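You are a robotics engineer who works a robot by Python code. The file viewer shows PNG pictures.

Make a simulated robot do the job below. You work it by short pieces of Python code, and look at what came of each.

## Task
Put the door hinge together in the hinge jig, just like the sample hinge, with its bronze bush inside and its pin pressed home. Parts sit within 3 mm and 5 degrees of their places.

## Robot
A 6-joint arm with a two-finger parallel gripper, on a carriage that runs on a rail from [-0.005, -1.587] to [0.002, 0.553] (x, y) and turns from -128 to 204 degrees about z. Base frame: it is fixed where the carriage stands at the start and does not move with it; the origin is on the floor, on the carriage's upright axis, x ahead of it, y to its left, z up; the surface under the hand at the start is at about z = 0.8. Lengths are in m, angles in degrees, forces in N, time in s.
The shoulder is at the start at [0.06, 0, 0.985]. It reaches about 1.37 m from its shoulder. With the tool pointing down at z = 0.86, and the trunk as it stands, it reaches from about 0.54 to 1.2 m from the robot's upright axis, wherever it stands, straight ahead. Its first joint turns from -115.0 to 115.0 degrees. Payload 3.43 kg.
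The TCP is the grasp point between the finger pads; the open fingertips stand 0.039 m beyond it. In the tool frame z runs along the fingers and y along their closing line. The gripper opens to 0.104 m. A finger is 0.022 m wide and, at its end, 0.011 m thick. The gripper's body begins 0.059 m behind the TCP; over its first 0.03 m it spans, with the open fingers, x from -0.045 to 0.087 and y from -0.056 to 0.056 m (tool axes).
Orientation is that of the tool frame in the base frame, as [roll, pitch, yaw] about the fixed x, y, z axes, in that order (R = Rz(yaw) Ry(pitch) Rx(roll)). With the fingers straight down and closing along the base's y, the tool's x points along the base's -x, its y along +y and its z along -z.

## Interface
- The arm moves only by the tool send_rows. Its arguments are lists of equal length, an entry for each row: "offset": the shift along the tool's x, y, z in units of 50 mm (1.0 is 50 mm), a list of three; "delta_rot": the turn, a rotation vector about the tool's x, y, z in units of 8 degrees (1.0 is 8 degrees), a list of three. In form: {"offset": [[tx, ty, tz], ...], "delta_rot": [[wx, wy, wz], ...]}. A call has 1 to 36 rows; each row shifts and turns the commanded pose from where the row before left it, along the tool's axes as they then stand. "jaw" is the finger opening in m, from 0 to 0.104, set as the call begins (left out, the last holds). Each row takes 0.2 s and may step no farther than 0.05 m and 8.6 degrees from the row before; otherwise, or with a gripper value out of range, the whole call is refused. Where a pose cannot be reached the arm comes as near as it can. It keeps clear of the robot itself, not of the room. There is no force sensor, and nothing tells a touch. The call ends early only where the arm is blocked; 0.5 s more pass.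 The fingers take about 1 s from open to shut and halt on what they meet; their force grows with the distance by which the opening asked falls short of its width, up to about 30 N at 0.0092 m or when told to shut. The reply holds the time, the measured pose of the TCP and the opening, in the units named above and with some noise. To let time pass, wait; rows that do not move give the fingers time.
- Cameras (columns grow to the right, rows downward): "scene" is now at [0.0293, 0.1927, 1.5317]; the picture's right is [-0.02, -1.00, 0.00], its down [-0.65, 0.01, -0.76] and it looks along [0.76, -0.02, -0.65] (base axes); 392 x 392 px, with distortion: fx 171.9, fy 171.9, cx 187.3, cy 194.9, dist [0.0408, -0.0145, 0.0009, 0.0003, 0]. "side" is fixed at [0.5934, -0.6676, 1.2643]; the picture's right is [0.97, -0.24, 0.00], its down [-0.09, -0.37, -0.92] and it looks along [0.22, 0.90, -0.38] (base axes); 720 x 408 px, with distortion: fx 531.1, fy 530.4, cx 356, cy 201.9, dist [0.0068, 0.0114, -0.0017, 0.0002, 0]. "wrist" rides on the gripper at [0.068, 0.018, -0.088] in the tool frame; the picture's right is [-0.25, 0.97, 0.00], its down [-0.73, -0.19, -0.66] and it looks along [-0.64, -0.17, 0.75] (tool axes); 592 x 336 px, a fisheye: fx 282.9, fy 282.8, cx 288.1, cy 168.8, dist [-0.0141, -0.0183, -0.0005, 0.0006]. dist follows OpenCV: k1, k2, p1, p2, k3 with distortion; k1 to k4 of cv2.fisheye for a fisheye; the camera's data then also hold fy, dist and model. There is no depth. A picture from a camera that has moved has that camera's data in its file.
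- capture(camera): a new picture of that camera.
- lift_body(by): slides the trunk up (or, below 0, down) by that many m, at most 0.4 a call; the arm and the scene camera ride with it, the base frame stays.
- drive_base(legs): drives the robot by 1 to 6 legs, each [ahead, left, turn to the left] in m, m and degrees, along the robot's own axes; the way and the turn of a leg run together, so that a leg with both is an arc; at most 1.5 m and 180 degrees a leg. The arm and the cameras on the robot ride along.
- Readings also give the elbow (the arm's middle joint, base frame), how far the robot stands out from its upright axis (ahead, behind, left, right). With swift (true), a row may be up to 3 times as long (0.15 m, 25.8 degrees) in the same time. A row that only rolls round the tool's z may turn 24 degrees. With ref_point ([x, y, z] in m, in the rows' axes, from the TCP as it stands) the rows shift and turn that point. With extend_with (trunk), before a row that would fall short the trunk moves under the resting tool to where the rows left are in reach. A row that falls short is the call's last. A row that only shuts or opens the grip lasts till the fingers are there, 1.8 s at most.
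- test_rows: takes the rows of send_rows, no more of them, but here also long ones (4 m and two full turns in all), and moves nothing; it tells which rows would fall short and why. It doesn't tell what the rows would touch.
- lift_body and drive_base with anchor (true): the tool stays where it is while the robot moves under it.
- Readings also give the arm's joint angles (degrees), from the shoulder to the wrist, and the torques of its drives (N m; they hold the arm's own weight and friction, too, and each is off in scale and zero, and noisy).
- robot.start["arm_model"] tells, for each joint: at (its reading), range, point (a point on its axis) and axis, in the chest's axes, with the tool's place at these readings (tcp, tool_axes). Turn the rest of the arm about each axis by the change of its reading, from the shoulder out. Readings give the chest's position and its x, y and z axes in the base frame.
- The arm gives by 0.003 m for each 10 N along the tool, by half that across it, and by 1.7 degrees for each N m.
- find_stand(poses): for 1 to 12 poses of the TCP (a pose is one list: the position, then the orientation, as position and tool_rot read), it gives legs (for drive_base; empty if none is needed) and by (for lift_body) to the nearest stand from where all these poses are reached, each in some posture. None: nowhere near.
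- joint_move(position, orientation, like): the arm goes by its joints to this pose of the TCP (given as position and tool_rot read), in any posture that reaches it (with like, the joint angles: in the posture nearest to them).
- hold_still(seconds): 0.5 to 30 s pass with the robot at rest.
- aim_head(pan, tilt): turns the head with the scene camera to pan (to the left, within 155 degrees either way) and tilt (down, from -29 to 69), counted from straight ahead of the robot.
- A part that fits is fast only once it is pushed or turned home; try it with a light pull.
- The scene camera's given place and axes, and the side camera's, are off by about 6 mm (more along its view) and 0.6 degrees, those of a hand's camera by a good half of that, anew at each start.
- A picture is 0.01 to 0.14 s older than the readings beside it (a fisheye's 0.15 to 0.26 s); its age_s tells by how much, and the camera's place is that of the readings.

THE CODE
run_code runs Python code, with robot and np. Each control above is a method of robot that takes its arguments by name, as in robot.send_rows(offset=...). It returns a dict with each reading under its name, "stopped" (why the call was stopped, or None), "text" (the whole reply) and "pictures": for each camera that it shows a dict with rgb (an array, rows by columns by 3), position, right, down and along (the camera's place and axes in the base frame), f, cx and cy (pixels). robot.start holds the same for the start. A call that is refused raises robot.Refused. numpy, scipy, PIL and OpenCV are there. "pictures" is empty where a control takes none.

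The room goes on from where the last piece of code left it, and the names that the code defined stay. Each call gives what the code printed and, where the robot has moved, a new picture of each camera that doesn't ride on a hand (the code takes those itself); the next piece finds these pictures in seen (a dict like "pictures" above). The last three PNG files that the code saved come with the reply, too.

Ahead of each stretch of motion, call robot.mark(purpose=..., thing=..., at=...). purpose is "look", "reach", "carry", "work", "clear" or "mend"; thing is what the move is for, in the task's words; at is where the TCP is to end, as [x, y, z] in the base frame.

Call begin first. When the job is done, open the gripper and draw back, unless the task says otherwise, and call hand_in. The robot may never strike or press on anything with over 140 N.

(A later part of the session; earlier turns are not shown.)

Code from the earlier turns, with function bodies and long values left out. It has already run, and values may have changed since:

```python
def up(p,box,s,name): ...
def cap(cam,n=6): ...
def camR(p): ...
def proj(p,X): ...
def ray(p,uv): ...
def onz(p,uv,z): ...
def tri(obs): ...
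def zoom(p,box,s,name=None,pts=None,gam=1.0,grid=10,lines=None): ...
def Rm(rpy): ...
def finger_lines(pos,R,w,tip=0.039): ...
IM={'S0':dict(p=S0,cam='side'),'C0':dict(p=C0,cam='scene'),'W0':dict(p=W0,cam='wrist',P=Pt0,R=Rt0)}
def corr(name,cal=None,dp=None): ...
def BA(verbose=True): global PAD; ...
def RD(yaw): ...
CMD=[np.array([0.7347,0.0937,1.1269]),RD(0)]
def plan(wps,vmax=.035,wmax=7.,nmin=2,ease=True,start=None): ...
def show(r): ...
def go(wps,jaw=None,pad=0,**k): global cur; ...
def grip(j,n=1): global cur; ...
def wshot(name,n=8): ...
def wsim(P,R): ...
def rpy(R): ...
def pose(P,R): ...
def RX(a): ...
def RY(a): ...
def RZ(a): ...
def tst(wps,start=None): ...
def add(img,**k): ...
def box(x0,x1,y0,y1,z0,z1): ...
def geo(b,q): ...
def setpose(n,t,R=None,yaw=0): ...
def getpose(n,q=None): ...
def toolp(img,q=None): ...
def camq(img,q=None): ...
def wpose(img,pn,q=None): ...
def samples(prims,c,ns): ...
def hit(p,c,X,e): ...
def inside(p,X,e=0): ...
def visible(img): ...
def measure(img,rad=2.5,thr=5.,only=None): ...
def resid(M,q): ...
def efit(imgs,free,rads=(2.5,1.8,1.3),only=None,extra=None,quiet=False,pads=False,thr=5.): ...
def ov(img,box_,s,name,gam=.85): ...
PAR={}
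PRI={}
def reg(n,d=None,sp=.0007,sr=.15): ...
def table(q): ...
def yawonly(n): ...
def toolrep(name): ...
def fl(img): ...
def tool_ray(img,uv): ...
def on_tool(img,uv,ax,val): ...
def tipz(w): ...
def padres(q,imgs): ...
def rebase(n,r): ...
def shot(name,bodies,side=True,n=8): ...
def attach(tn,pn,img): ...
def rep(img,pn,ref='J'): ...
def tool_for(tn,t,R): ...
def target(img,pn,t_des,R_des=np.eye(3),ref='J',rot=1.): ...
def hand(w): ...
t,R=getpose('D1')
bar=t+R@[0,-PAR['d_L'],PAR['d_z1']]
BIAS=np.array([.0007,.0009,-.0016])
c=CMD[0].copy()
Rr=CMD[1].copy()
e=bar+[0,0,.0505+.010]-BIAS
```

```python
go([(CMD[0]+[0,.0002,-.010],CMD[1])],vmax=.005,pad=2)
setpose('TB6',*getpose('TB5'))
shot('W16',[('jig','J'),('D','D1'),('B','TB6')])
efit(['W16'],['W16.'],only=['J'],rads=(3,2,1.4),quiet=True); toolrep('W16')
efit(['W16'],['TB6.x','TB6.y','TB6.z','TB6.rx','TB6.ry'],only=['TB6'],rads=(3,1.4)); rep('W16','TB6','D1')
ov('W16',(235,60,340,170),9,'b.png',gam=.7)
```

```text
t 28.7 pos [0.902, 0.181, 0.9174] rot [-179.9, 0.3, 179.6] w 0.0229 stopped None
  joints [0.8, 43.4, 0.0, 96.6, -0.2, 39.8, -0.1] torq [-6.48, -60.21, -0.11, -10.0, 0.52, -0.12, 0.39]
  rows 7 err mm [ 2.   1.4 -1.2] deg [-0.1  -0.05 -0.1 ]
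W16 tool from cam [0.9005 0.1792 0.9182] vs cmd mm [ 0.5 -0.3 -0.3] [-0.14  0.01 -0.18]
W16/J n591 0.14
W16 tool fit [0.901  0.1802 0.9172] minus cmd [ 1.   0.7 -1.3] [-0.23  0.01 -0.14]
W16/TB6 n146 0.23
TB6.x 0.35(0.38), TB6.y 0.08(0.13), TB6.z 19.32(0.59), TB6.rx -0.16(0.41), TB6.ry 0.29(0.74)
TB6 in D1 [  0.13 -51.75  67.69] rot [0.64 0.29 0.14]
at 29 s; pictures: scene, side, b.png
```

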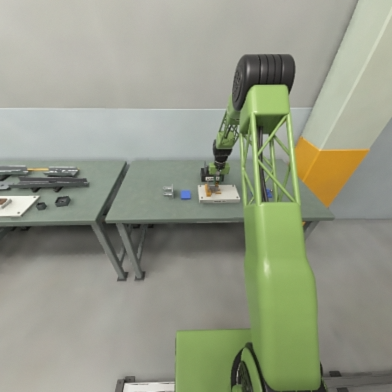

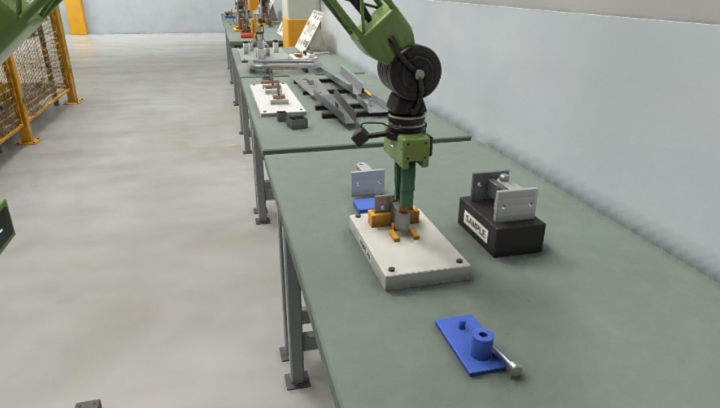

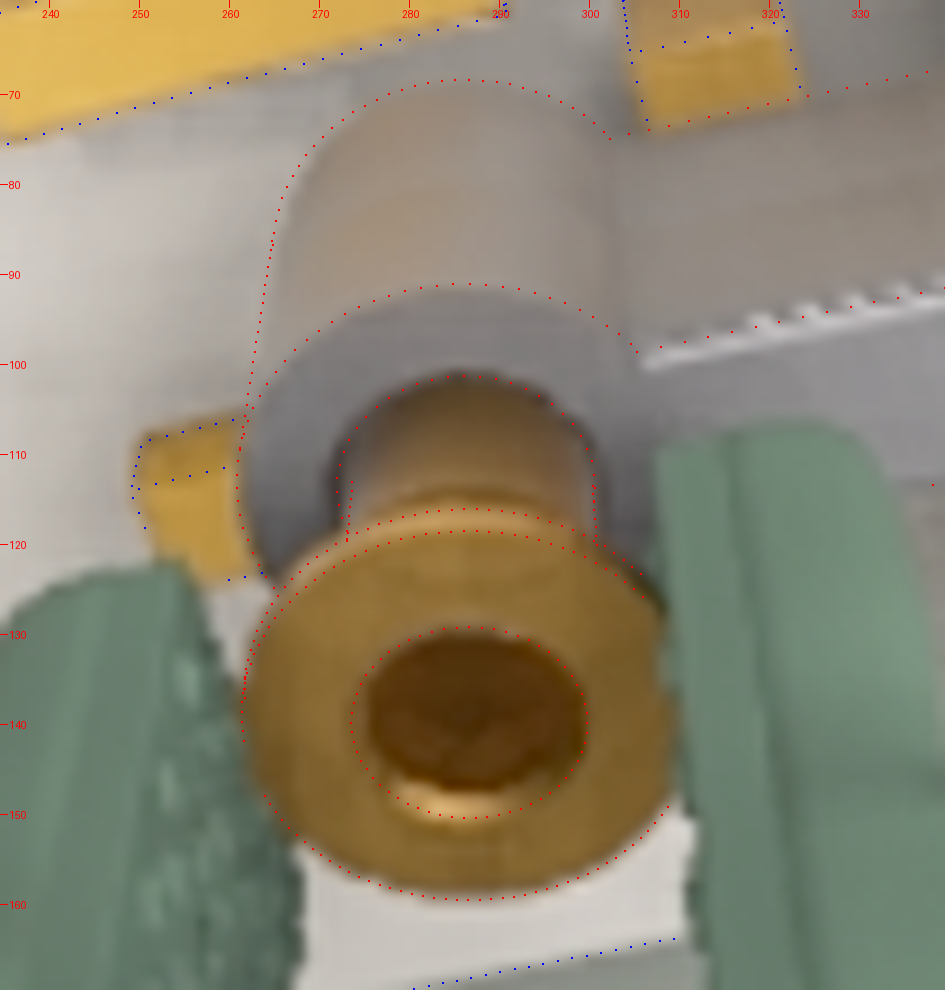

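```python
go([(CMD[0]+[-.0001,-.0001,-.0172],CMD[1])],vmax=.007,pad=2)
setpose('TB7',*getpose('TB6'))
shot('W17',[('jig','J'),('D','D1'),('B','TB7')])
efit(['W17'],['W17.'],only=['J'],rads=(3,2,1.4),quiet=True); toolrep('W17')
efit(['W17'],['TB7.x','TB7.y','TB7.z'],only=['TB7'],rads=(3,1.4)); rep('W17','TB7','D1')
ov('W17',(235,60,340,170),9,'b.png',gam=.7); ov('S17',(385,190,420,235),20,'c.png')
```

```text
t 30.2 pos [0.9003, 0.1802, 0.9003] rot [-180.0, 0.4, 179.6] w 0.0229 stopped None
  joints [0.8, 44.4, 0.0, 97.1, 0.0, 38.1, -0.2] torq [-5.07, -59.4, 0.24, -9.28, 0.26, 0.1, 0.39]
  rows 7 err mm [ 0.4  0.7 -1.1] deg [-0.   -0.15 -0.1 ]
W17 tool from cam [0.9003 0.1805 0.9023] vs cmd mm [0.4 1.1 0.9] [-0.01 -0.15 -0.18]
W17/J n620 0.13
W17 tool fit [0.9005 0.1802 0.8999] minus cmd [ 0.5  0.7 -1.4] [-0.11 -0.1  -0.15]
W17/TB7 n152 0.29
TB7.x 0.96(0.22), TB7.y 0.16(0.08), TB7.z 18.52(0.33)
TB7 in D1 [ -0.83 -51.5   51.18] rot [0.76 0.17 0.14]
at 30 s; pictures: scene, side, b.png, c.png
```

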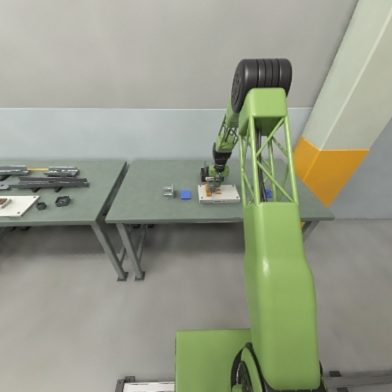

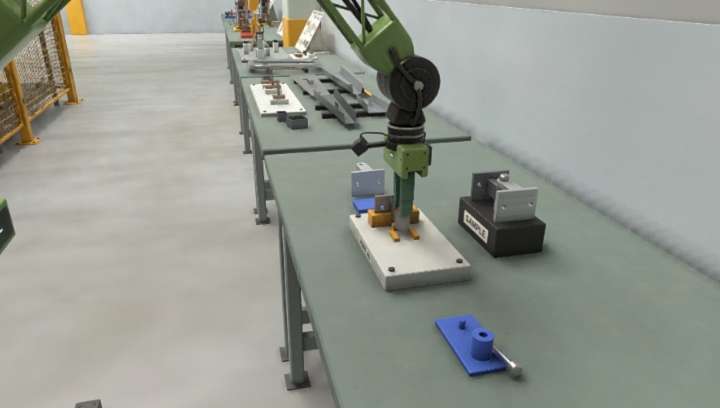

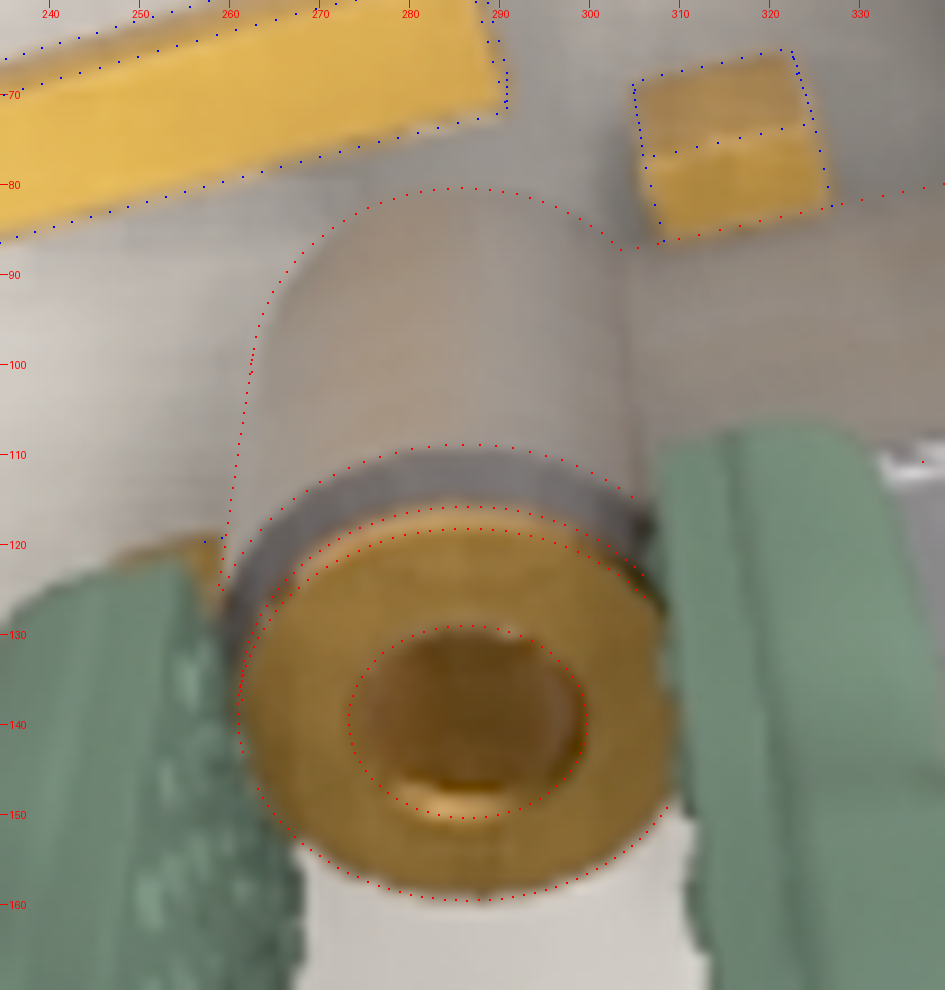

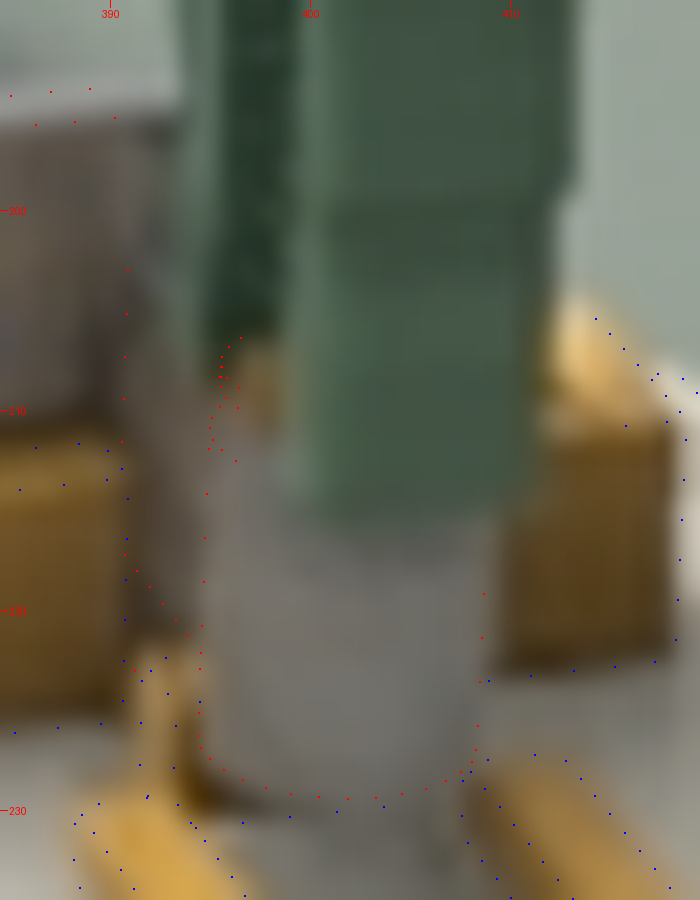

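```python
robot.mark(purpose='clear',thing='bronze bush',at=[.9005,.180,.90])
grip(.029,2)
t,R=getpose('D1'); setpose('B1',t+R@[0,-PAR['d_L'],PAR['d_z1']+.002],R)
shot('W18',[('jig','J'),('D','D1'),('B','B1')])
efit(['W18'],['W18.'],only=['J'],rads=(3,2,1.4),quiet=True); toolrep('W18')
ov('W18',(235,60,340,170),9,'b.png',gam=.7); ov('S18',(385,190,420,235),20,'c.png')
```

```text
t 31.0 pos [0.9005, 0.1796, 0.9016] rot [179.8, 0.2, 179.7] w 0.0288 stopped None
  joints [0.9, 44.3, 0.0, 97.1, 0.2, 38.3, -0.4] torq [-6.1, -57.77, 0.08, -8.95, 0.49, -0.23, 0.32]
W18 tool from cam [0.9007 0.1797 0.9033] vs cmd mm [0.8 0.3 1.9] [ 0.03 -0.09 -0.13]
W18/J n622 0.13
W18 tool fit [0.9002 0.1798 0.9012] minus cmd [ 0.3  0.4 -0.1] [-0.01 -0.04 -0.12]
at 31 s; pictures: scene, side, b.png, c.png
```

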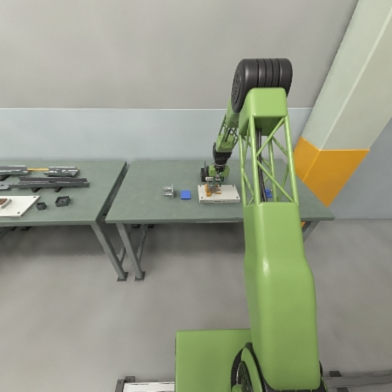

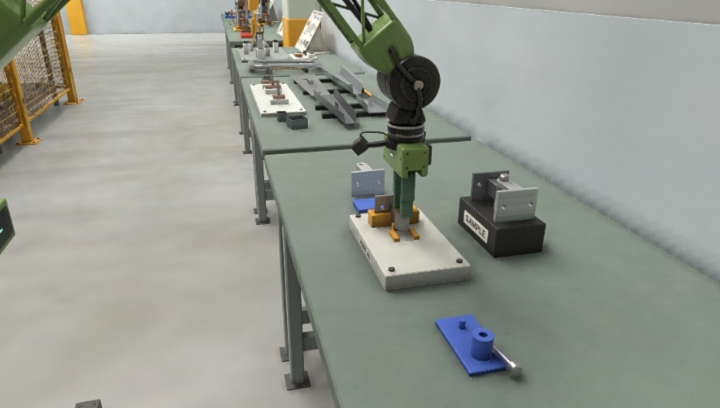

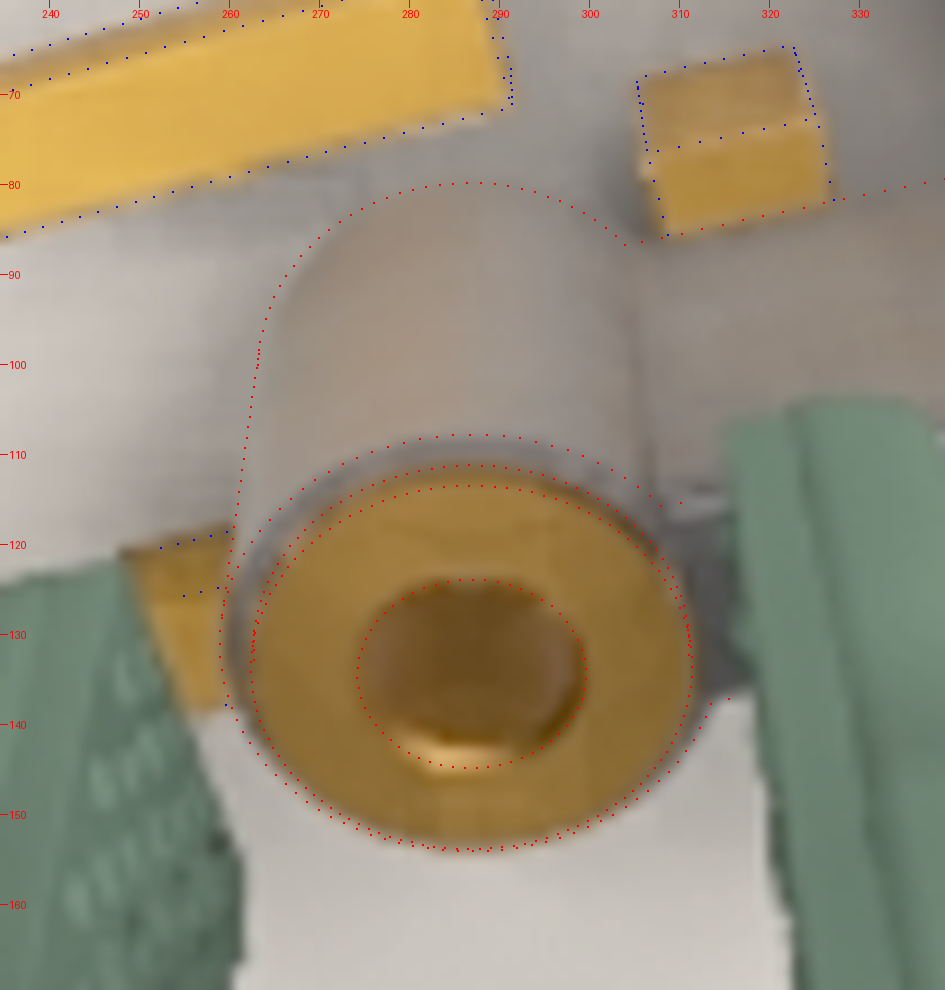

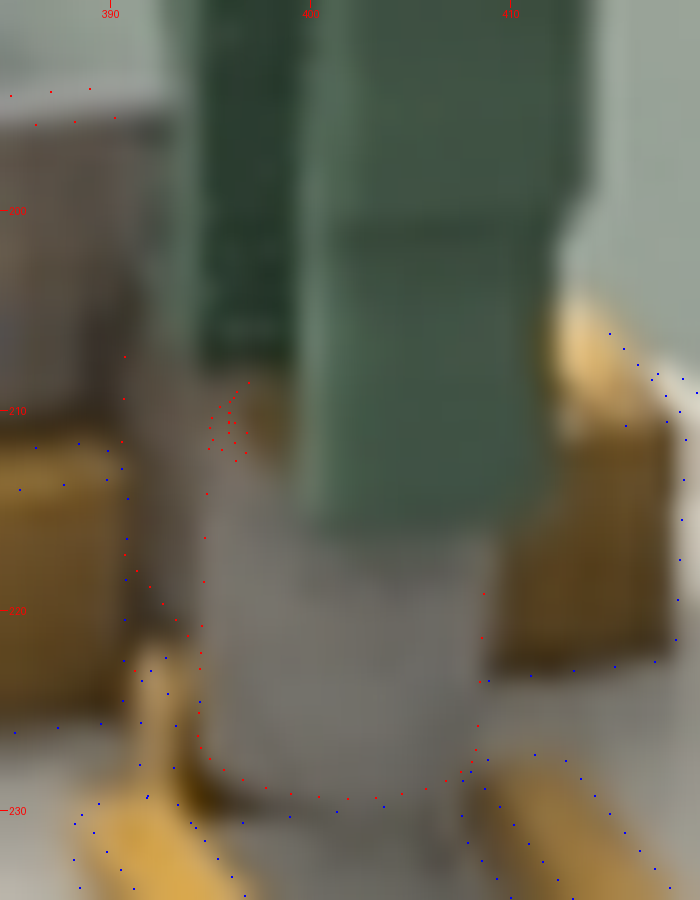

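```python
efit(['W18'],['B1.x','B1.y','B1.z'],only=['B1'],rads=(2,1.4)); rep('W18','B1','D1')
t,R=getpose('L0'); g=t+R@[0,-.031,.058]; print(g)
c=CMD[0].copy(); yl=np.degrees(PAR['L0.rz'])
wps=[(c+[0,0,.028],RD(-.3)),(c+[.001,.04,.05],RD(-12)),(np.r_[g[:2]-[0,.03],.94],RD(-76)),(np.r_[g[:2],.912]-BIAS,RD(-90+yl))]
print(tst(wps+[(np.r_[g[:2],.865],RD(-90+yl))]))
robot.mark(purpose='reach',thing='light hinge leaf',at=[round(g[0],4),round(g[1],4),.868])
go(wps,jaw=.045,pad=2)
b2=[('jig','J'),('D','D1'),('B','B1'),('L','L0'),('K','K0')]
shot('W19',b2,n=10)
efit(['W19'],['W19.'],only=['J','K0','L0'],rads=(4,2,1.4),quiet=True); toolrep('W19')
ov('W19',(140,0,440,300),4,'a.png'); ov('S19',(370,185,430,245),16,'c.png')
```

```text
W18/B1 n135 0.23
B1.x 899.29(0.29), B1.y 180.23(0.08), B1.z 878.69(0.41)
B1 in D1 [ -1.13 -51.56  48.47] rot [0. 0. 0.]
[0.91146141 0.4777847  0.85946129]
every row is in reach
t 34.7 pos [0.9112, 0.4776, 0.9118] rot [-179.9, -0.1, 92.5] w 0.0447 stopped None
  joints [-18.5, 47.4, 0.0, 87.4, 0.1, 45.3, 106.2] torq [-4.9, -63.89, 0.36, -10.62, 0.48, -0.35, 0.39]
  rows 18 err mm [ 0.4  0.7 -1.8] deg [0.1  0.1  0.33]
W19 tool from cam [0.913  0.4787 0.9145] vs cmd mm [2.2 1.8 0.9] [0.   0.08 0.13]
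W19/J n108 0.47 | W19/L0 n390 0.45 | W19/K0 n172 0.54
W19 tool fit [0.912  0.4783 0.9142] minus cmd [1.3 1.4 0.6] [ 0.2  -0.09  0.1 ]
at 35 s; pictures: scene, side, a.png, c.png
```

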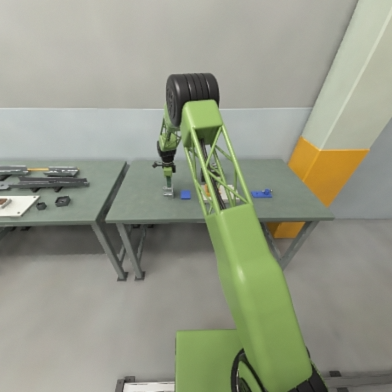

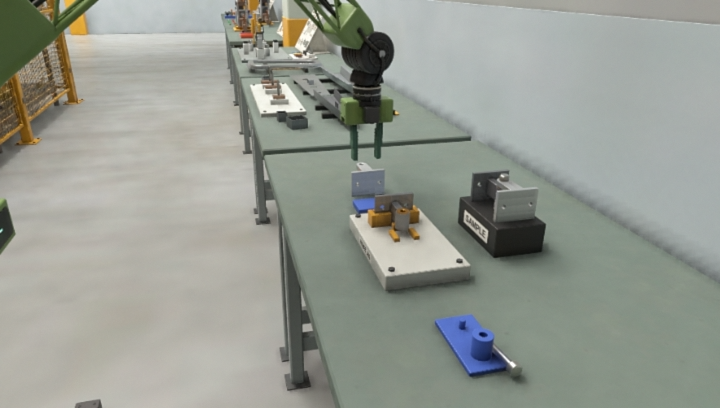

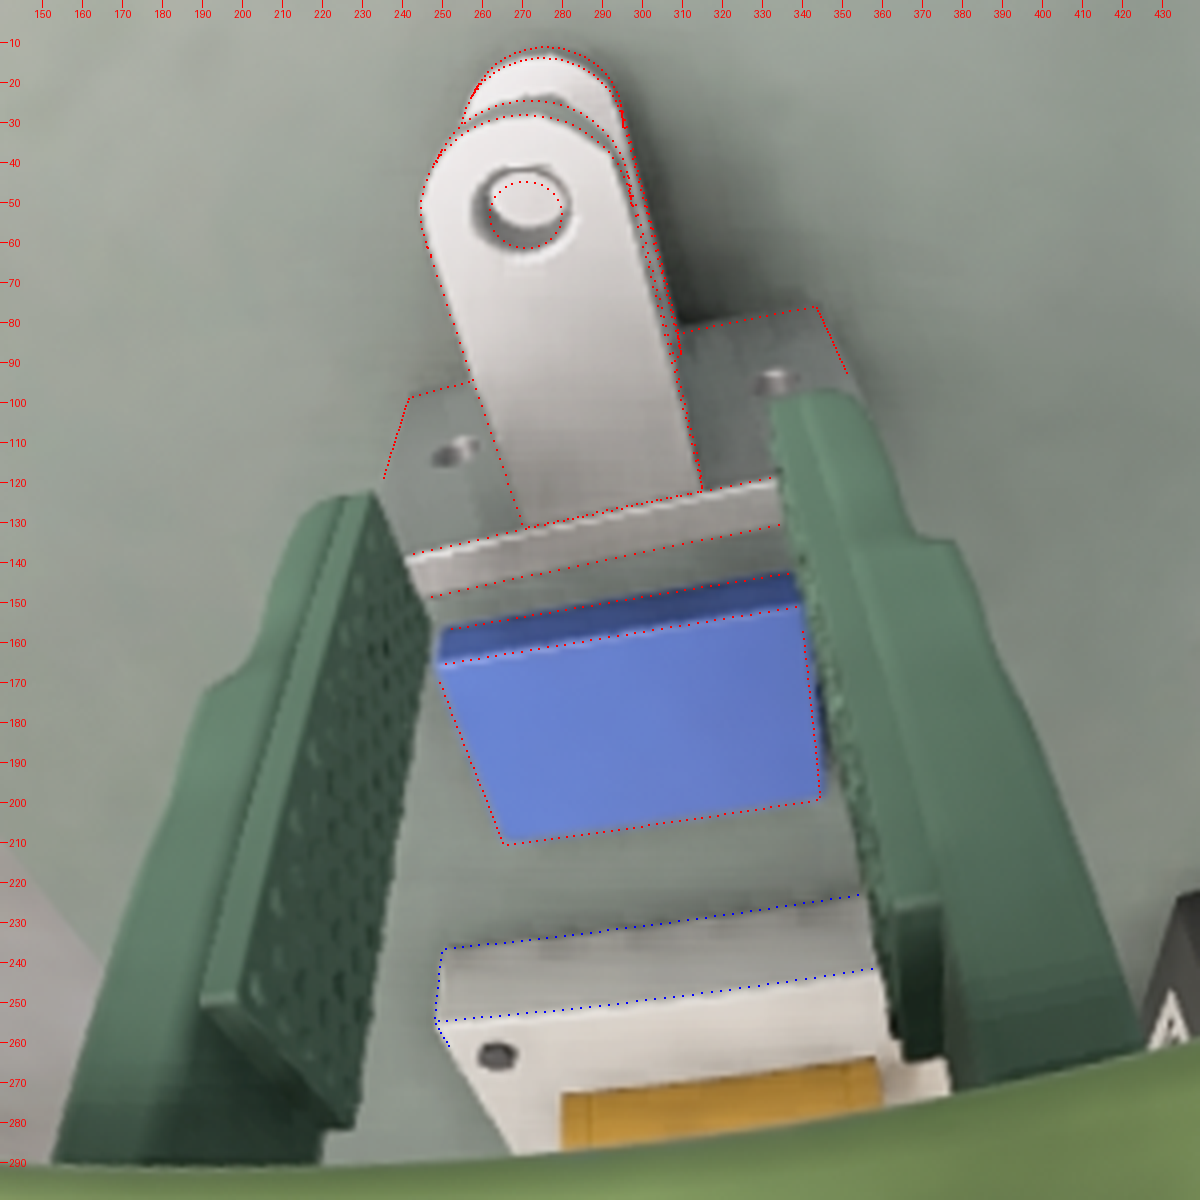

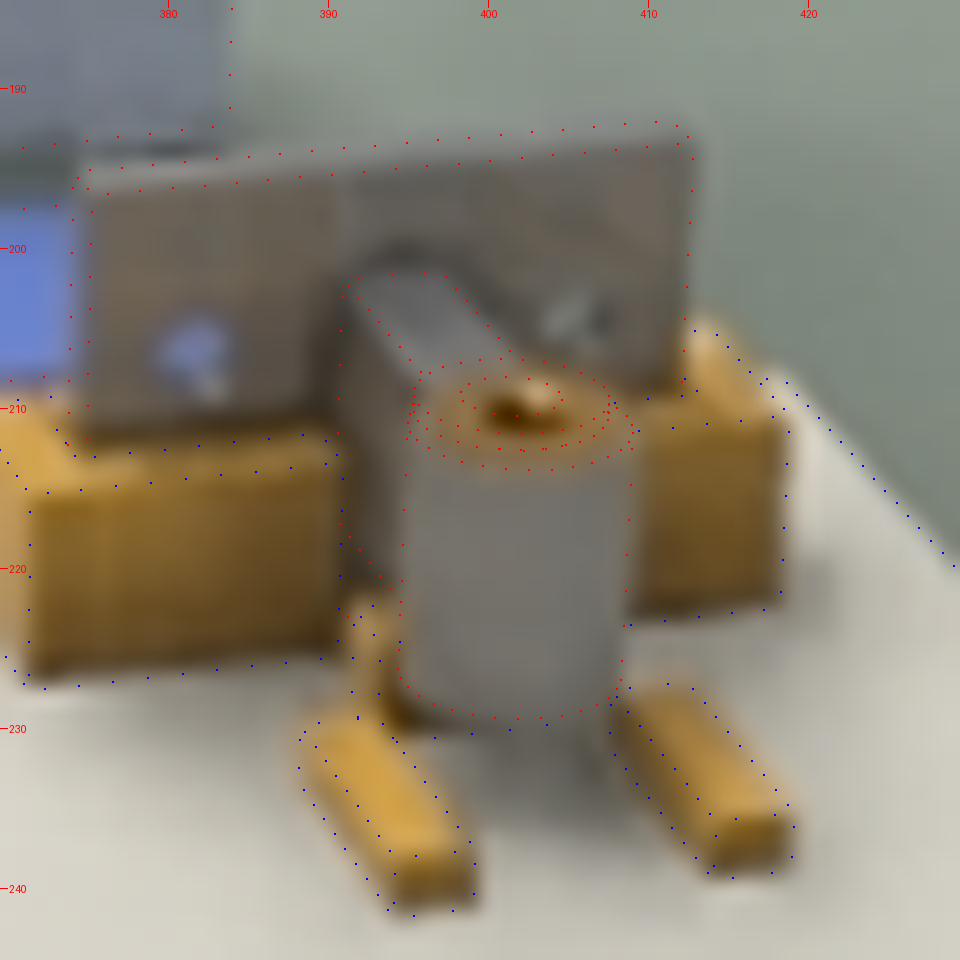

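```python
t,R=getpose('D1'); setpose('B1',t+R@[0,-PAR['d_L'],PAR['d_z1']+.002],R); PAR['b_R']=.0115
PAR['l_r']=.0062; PAR['l_z0']=0.0001
efit(['S0','W0','W2','W3','W19','S19'],['l_w','l_t','l_L','l_h','l_R','l_r','l_z1','l_z2','l_z3','W19.']+yawonly('L0'),only=['L0','K0','J'],extra=lambda q:[(q['L0.z']-q['J.z']+q['j_th'])/.0003],rads=(2,1.4,1.2))
toolrep('W19')
ov('W19',(230,0,360,160),7,'a.png',gam=1.2); ov('W0',(485,65,545,130),14,'b.png'); ov('W2',(265,155,345,248),10,'c.png')
```

```text
S0/J n339 0.09 | S0/L0 n44 0.24 | S0/K0 n15 0.13 | W0/J n354 0.18 | W0/L0 n98 0.20 | W0/K0 n31 0.19 | W2/J n623 0.14 | W2/L0 n201 0.27 | W2/K0 n113 0.16 | W3/J n182 0.12 | W3/L0 n45 0.30 | W3/K0 n111 0.22 | W19/J n109 0.26 | W19/L0 n432 0.36 | W19/K0 n172 0.25 | S19/J n327 0.10 | S19/L0 n56 0.33 | S19/K0 n30 0.26
l_w 39.88(0.15), l_t 3.85(0.06), l_L 49.46(0.12), l_h 58.62(0.27), l_R 12.65(0.05), l_r 5.97(0.07), l_z1 11.22(0.45), l_z2 48.11(0.49), l_z3 58.90(0.28), W19.x -0.59(0.15), W19.y -1.85(0.18), W19.z -0.27(0.29), W19.rx 0.19(0.06), W19.ry 0.06(0.06), W19.rz -0.04(0.05), L0.x 909.54(0.12), L0.y 507.87(0.13), L0.z 801.38(0.24), L0.rz 2.61(0.11)
W19 tool fit [0.9113 0.476  0.9122] minus cmd [ 0.6 -0.9 -1.4] [0.24 0.16 0.19]
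at 35 s; pictures: a.png, b.png, c.png
```

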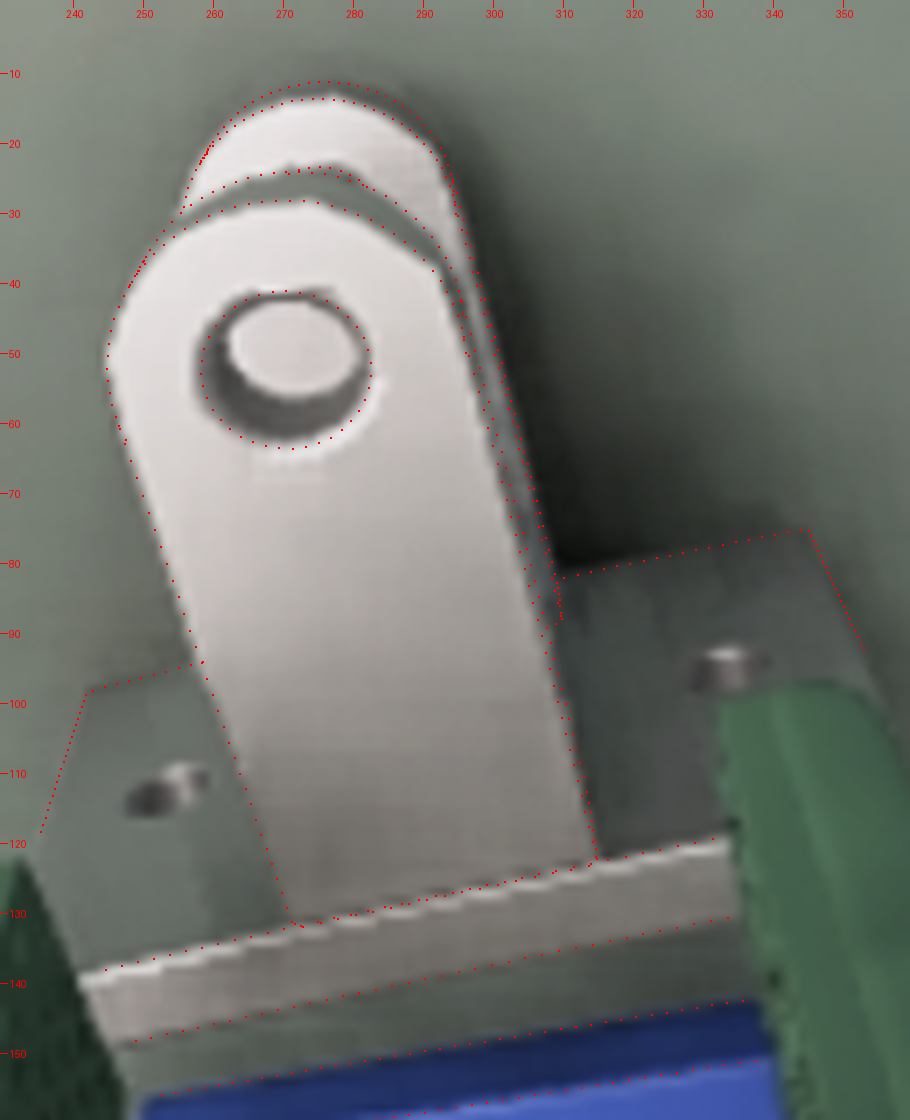

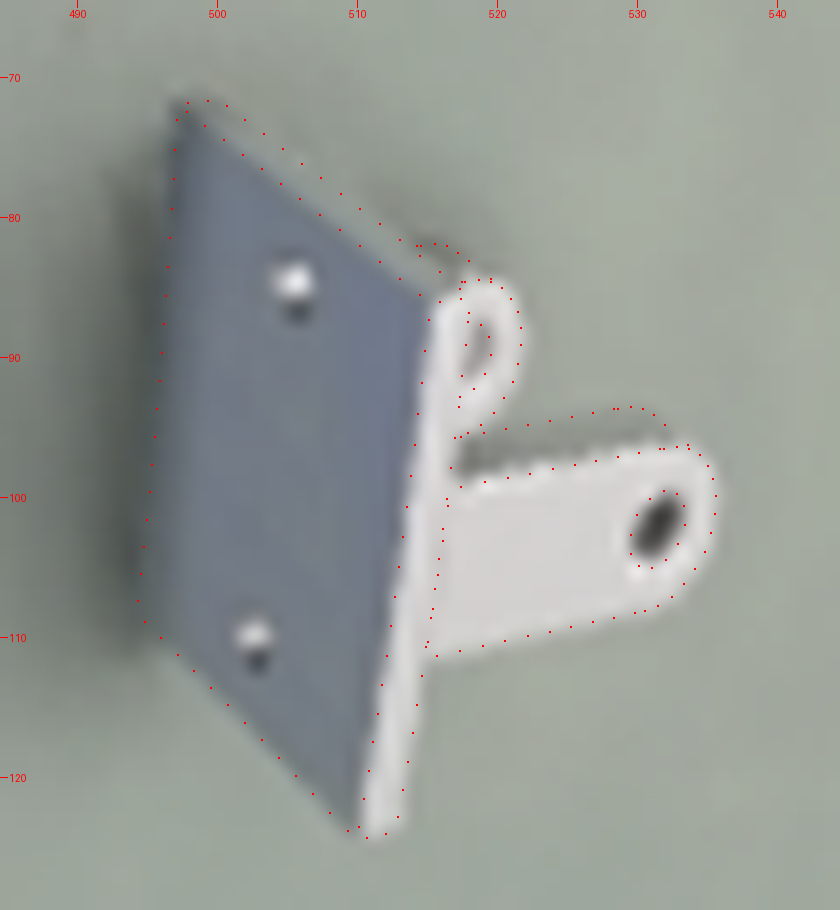

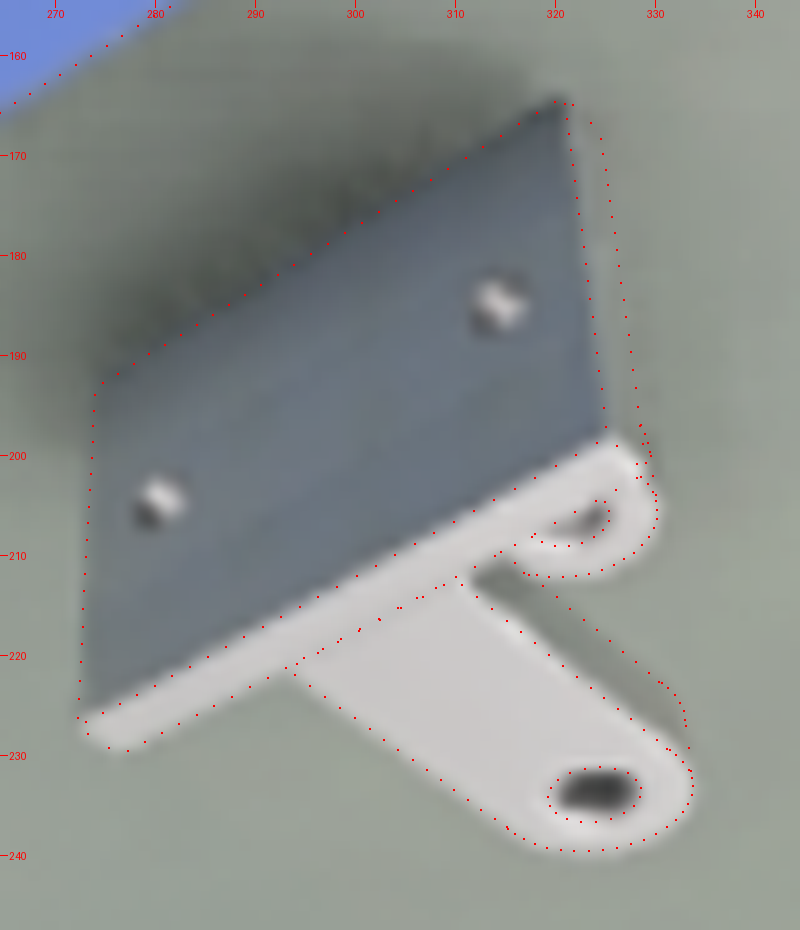

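```python
t,R=getpose('L0'); g=t+R@[0,-.031,.042+.0247]; P,Rt=toolp('W19'); yl=np.degrees(PAR['L0.rz'])
dR=RD(-90+yl)@Rt.T
go([(CMD[0]+g-P,dR@CMD[1])],vmax=.02,jaw=.04)
grip(0.0)
attach('TL1','L0','W19'); setpose('TL1',RD(-90+yl).T@(t-g),RD(-90+yl).T@R)
shot('W20',[('jig','J'),('D','D1'),('L','TL1'),('K','K0')])
efit(['W20'],['W20.'],only=['J','K0'],rads=(4,2,1.4),quiet=True); toolrep('W20')
efit(['W20'],['TL1.'],only=['TL1'],rads=(4,2.5,1.4))
ov('W20',(140,0,440,300),4,'a.png')
```

```text
t 36.1 pos [0.9102, 0.4781, 0.8667] rot [-179.9, -0.1, 92.5] w 0.0396 stopped None
  joints [-18.6, 49.9, 0.0, 88.4, 0.1, 41.8, 106.3] torq [-5.4, -65.31, 0.06, -10.17, 0.28, -0.25, 0.31]
  rows 5 err mm [-0.2  0.3 -2.8] deg [0.34 0.26 0.08]
t 36.8 pos [0.9101, 0.4786, 0.8667] rot [-179.9, 0.5, 92.5] w 0.026 stopped None
  joints [-18.7, 49.9, 0.0, 88.3, -0.6, 42.0, 106.9] torq [-4.64, -64.79, -0.16, -10.31, 0.4, -0.32, 0.35]
W20 tool from cam [0.9113 0.4808 0.8695] vs cmd mm [ 0.9  3.  -0. ] [-0.23  0.22 -0.04]
W20/K0 n61 0.16
W20 tool fit [0.9107 0.4786 0.8676] minus cmd [ 0.3  0.9 -1.9] [-0.22  0.23  0.04]
W20/TL1 n389 0.40
TL1.x 30.48(0.09), TL1.y 0.37(0.06), TL1.z 65.95(0.12), TL1.rx -0.37(0.07), TL1.ry 0.41(0.08), TL1.rz -0.05(0.16)
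at 37 s; pictures: scene, side, a.png
```

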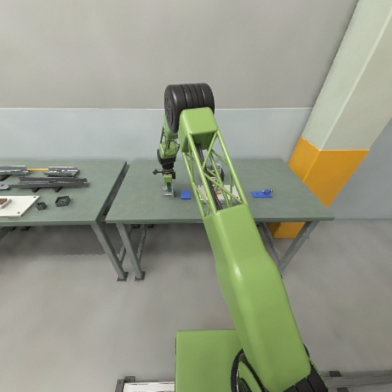

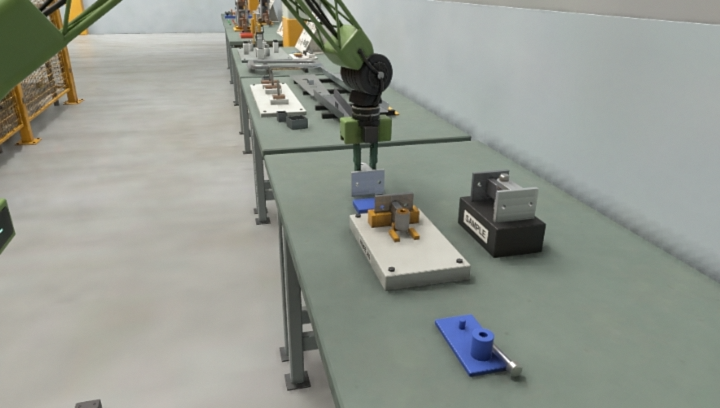

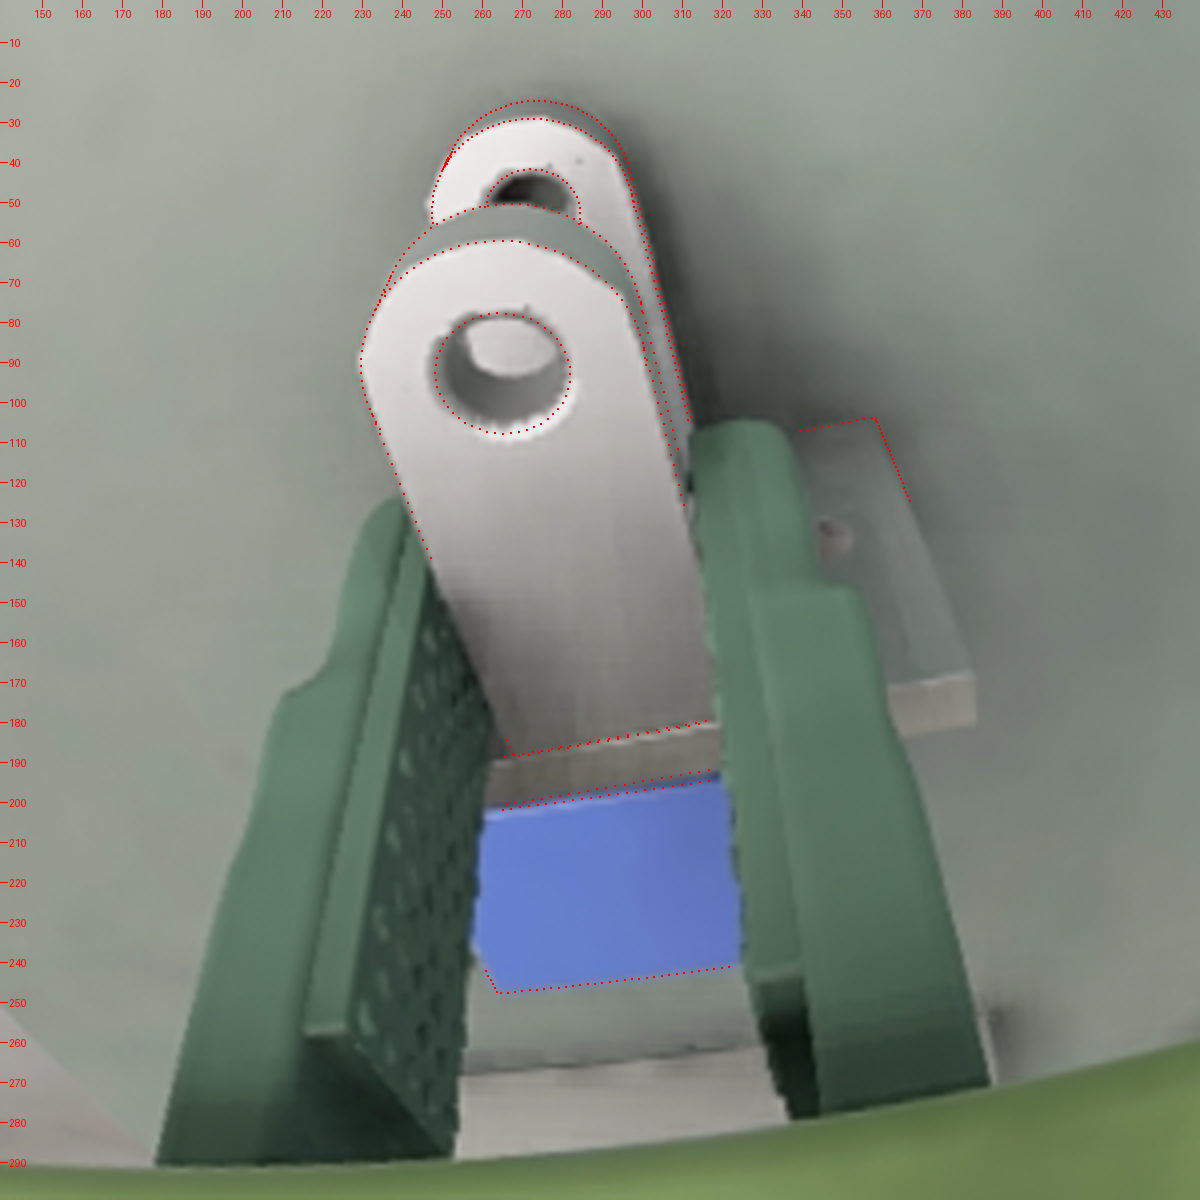

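```python
tj,Rj=getpose('J'); P,Rt=tool_for('TL1',tj+Rj@[-.0006,-.088,.012],Rj); print(P,rpy(Rt))
robot.mark(purpose='carry',thing='light hinge leaf',at=(P+[0,.0357,-.012]).round(4).tolist())
Pw,Rw=toolp('W20'); Rc=Rt@Rw.T@CMD[1]
c=CMD[0].copy(); e=P-np.array([.0005,.0003,-.002])
go([(c+[0,-.002,.03],CMD[1]),(c+[-.002,-.05,.088],CMD[1]),(np.array([e[0],.29,.978]),Rc),(np.array([e[0],.17,.978]),Rc),(e+[0,.002,.052],Rc),(e,Rc)],vmax=.03,pad=2)
setpose('TL2',*getpose('TL1'))
shot('W21',[('jig','J'),('D','D1'),('B','B1'),('L','TL2')],n=10)
efit(['W21'],['W21.'],only=['J'],rads=(4,2,1.4),quiet=True); toolrep('W21')
efit(['W21','S21'],['W21.','TL2.'],only=['J','TL2'],rads=(3,2,1.4)); rep('W21','TL2')
ov('W21',(140,0,440,300),4,'a.png'); ov('S21',(365,170,465,270),10,'c.png')
```

```text
[0.89975444 0.11397142 0.9073408 ] [-179.63432730760803, 0.4139339077410354, 89.74583614264121]
t 41.1 pos [0.8989, 0.1132, 0.9078] rot [-179.5, 0.3, 90.0] w 0.026 stopped None
  joints [5.2, 44.2, 0.0, 96.3, -0.6, 39.9, 85.5] torq [-4.62, -63.49, 0.37, -12.5, 0.29, -0.25, 0.4]
  rows 20 err mm [-0.4 -0.5 -1.5] deg [-0.1   0.38  0.29]
W21 tool from cam [0.9003 0.1157 0.91  ] vs cmd mm [1.  2.1 0.6] [-0.18  0.27  0.25]
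W21/J n278 0.14
W21 tool fit [0.8994 0.1143 0.9087] minus cmd [ 0.1  0.6 -0.6] [-0.2   0.32  0.22]
W21/J n278 0.13 | W21/TL2 n332 0.45 | S21/J n265 0.10 | S21/TL2 n23 0.43
W21.x 0.01(0.13), W21.y -0.01(0.16), W21.z 0.49(0.08), W21.rx -0.06(0.08), W21.ry 0.00(0.07), W21.rz -0.04(0.05), TL2.x 30.79(0.08), TL2.y 0.32(0.08), TL2.z 65.49(0.10), TL2.rx -0.31(0.09), TL2.ry 0.13(0.08), TL2.rz -0.97(0.22)
TL2 in J [ -1.22 -87.44  13.81] rot [ 0.15 -0.22  1.17]
at 41 s; pictures: scene, side, a.png, c.png
```

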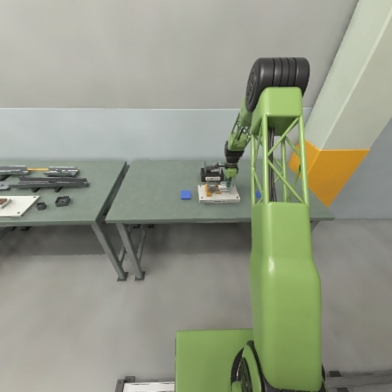

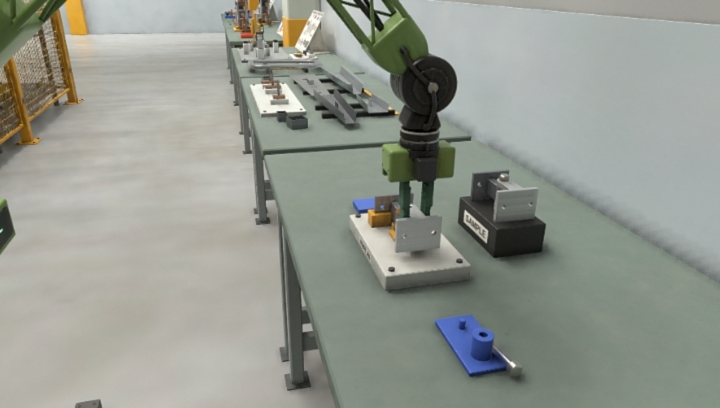

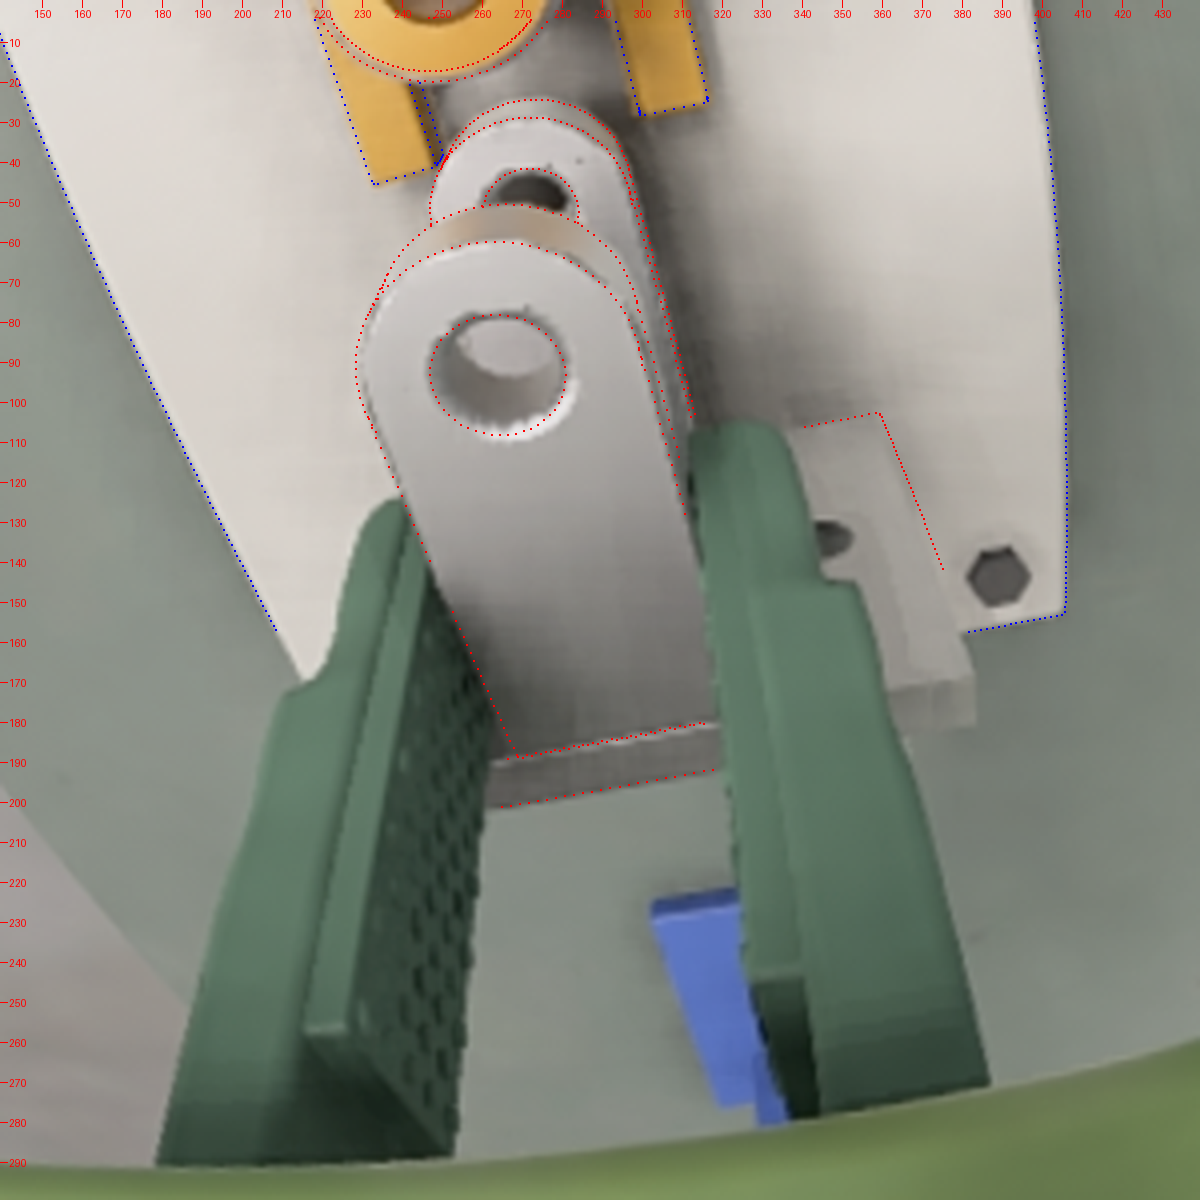

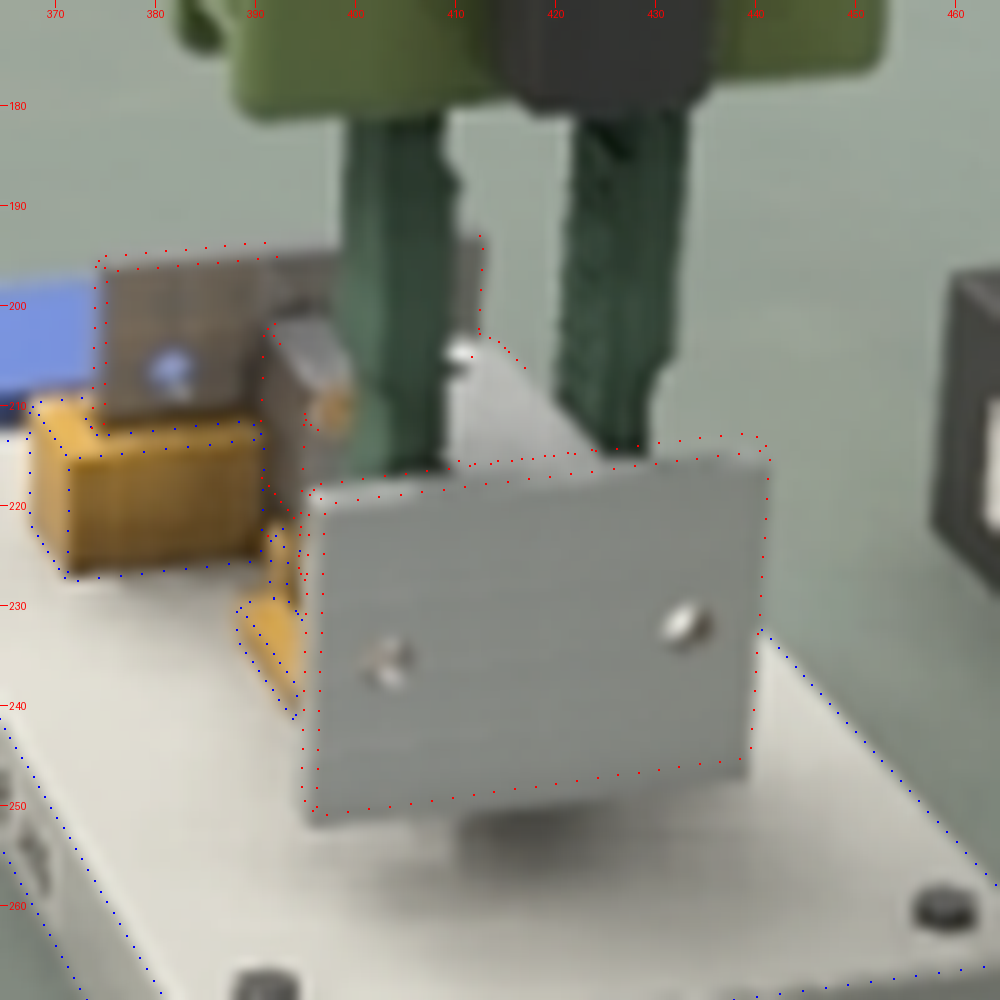

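```python
for n in('W21','S21'): IM[n]['bodies']=[('jig','J'),('D','D1'),('B','B1'),('L','TL1')]
IM['W21']['skip']=['TL1']
PAR['l_R']=.0129; PRI['l_R']=(.013,.00008); PAR['TL1.z']+=.0025; PAR['l_h']=.06; PAR['l_z3']=.06; PAR['l_z2']=.0495; PAR['L0.z']=.8003
efit(['S0','W0','W2','W19','S19','W20','W21','S21'],['l_w','l_t','l_L','l_h','l_R','l_r','l_z1','l_z2','l_z3','W19.','W21.','TL1.']+yawonly('L0'),only=['L0','K0','J','TL1'],extra=lambda q:[(q['l_h']-q['l_z3'])/.0002],rads=(2,1.4,1.2))
toolrep('W21'); rep('W21','TL1'); rep('W21','D1')
ov('W20',(210,10,400,220),5,'a.png'); ov('S21',(365,170,465,270),10,'c.png')
```

```text
S0/J n339 0.09 | S0/L0 n48 0.25 | S0/K0 n15 0.13 | W0/J n354 0.18 | W0/L0 n94 0.20 | W0/K0 n31 0.19 | W2/J n623 0.14 | W2/L0 n210 0.24 | W2/K0 n113 0.16 | W19/J n109 0.29 | W19/L0 n411 0.38 | W19/K0 n174 0.25 | S19/J n327 0.10 | S19/L0 n60 0.27 | S19/K0 n30 0.26 | W20/TL1 n268 0.31 | W20/K0 n61 0.17 | W21/J n276 0.14 | S21/J n264 0.10 | S21/TL1 n42 0.24
l_w 39.90(0.13), l_t 3.86(0.07), l_L 49.56(0.12), l_h 59.83(0.30), l_R 12.78(0.03), l_r 5.89(0.04), l_z1 12.72(0.40), l_z2 49.36(0.38), l_z3 59.88(0.31), W19.x -0.37(0.15), W19.y -1.71(0.17), W19.z 0.16(0.24), W19.rx 0.26(0.06), W19.ry 0.07(0.06), W19.rz -0.10(0.05), W21.x 0.09(0.13), W21.y -0.00(0.16), W21.z 0.51(0.08), W21.rx -0.06(0.08), W21.ry 0.04(0.07), W21.rz -0.04(0.05), TL1.x 30.20(0.12), TL1.y 0.01(0.09), TL1.z 68.54(0.29), TL1.rx -0.26(0.10), TL1.ry 0.61(0.11), TL1.rz -0.04(0.19), L0.x 909.73(0.12), L0.y 507.94(0.13), L0.z 800.15(0.29), L0.rz 2.47(0.10)
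W21 tool fit [0.8995 0.1142 0.9087] minus cmd [ 0.2  0.5 -0.6] [-0.2   0.36  0.23]
TL1 in J [ -1.52 -88.06  10.78] rot [0.21 0.23 0.18]
D1 in J [-0.69 -0.62  0.57] rot [-0.52  0.61  0.04]
at 41 s; pictures: a.png, c.png
```

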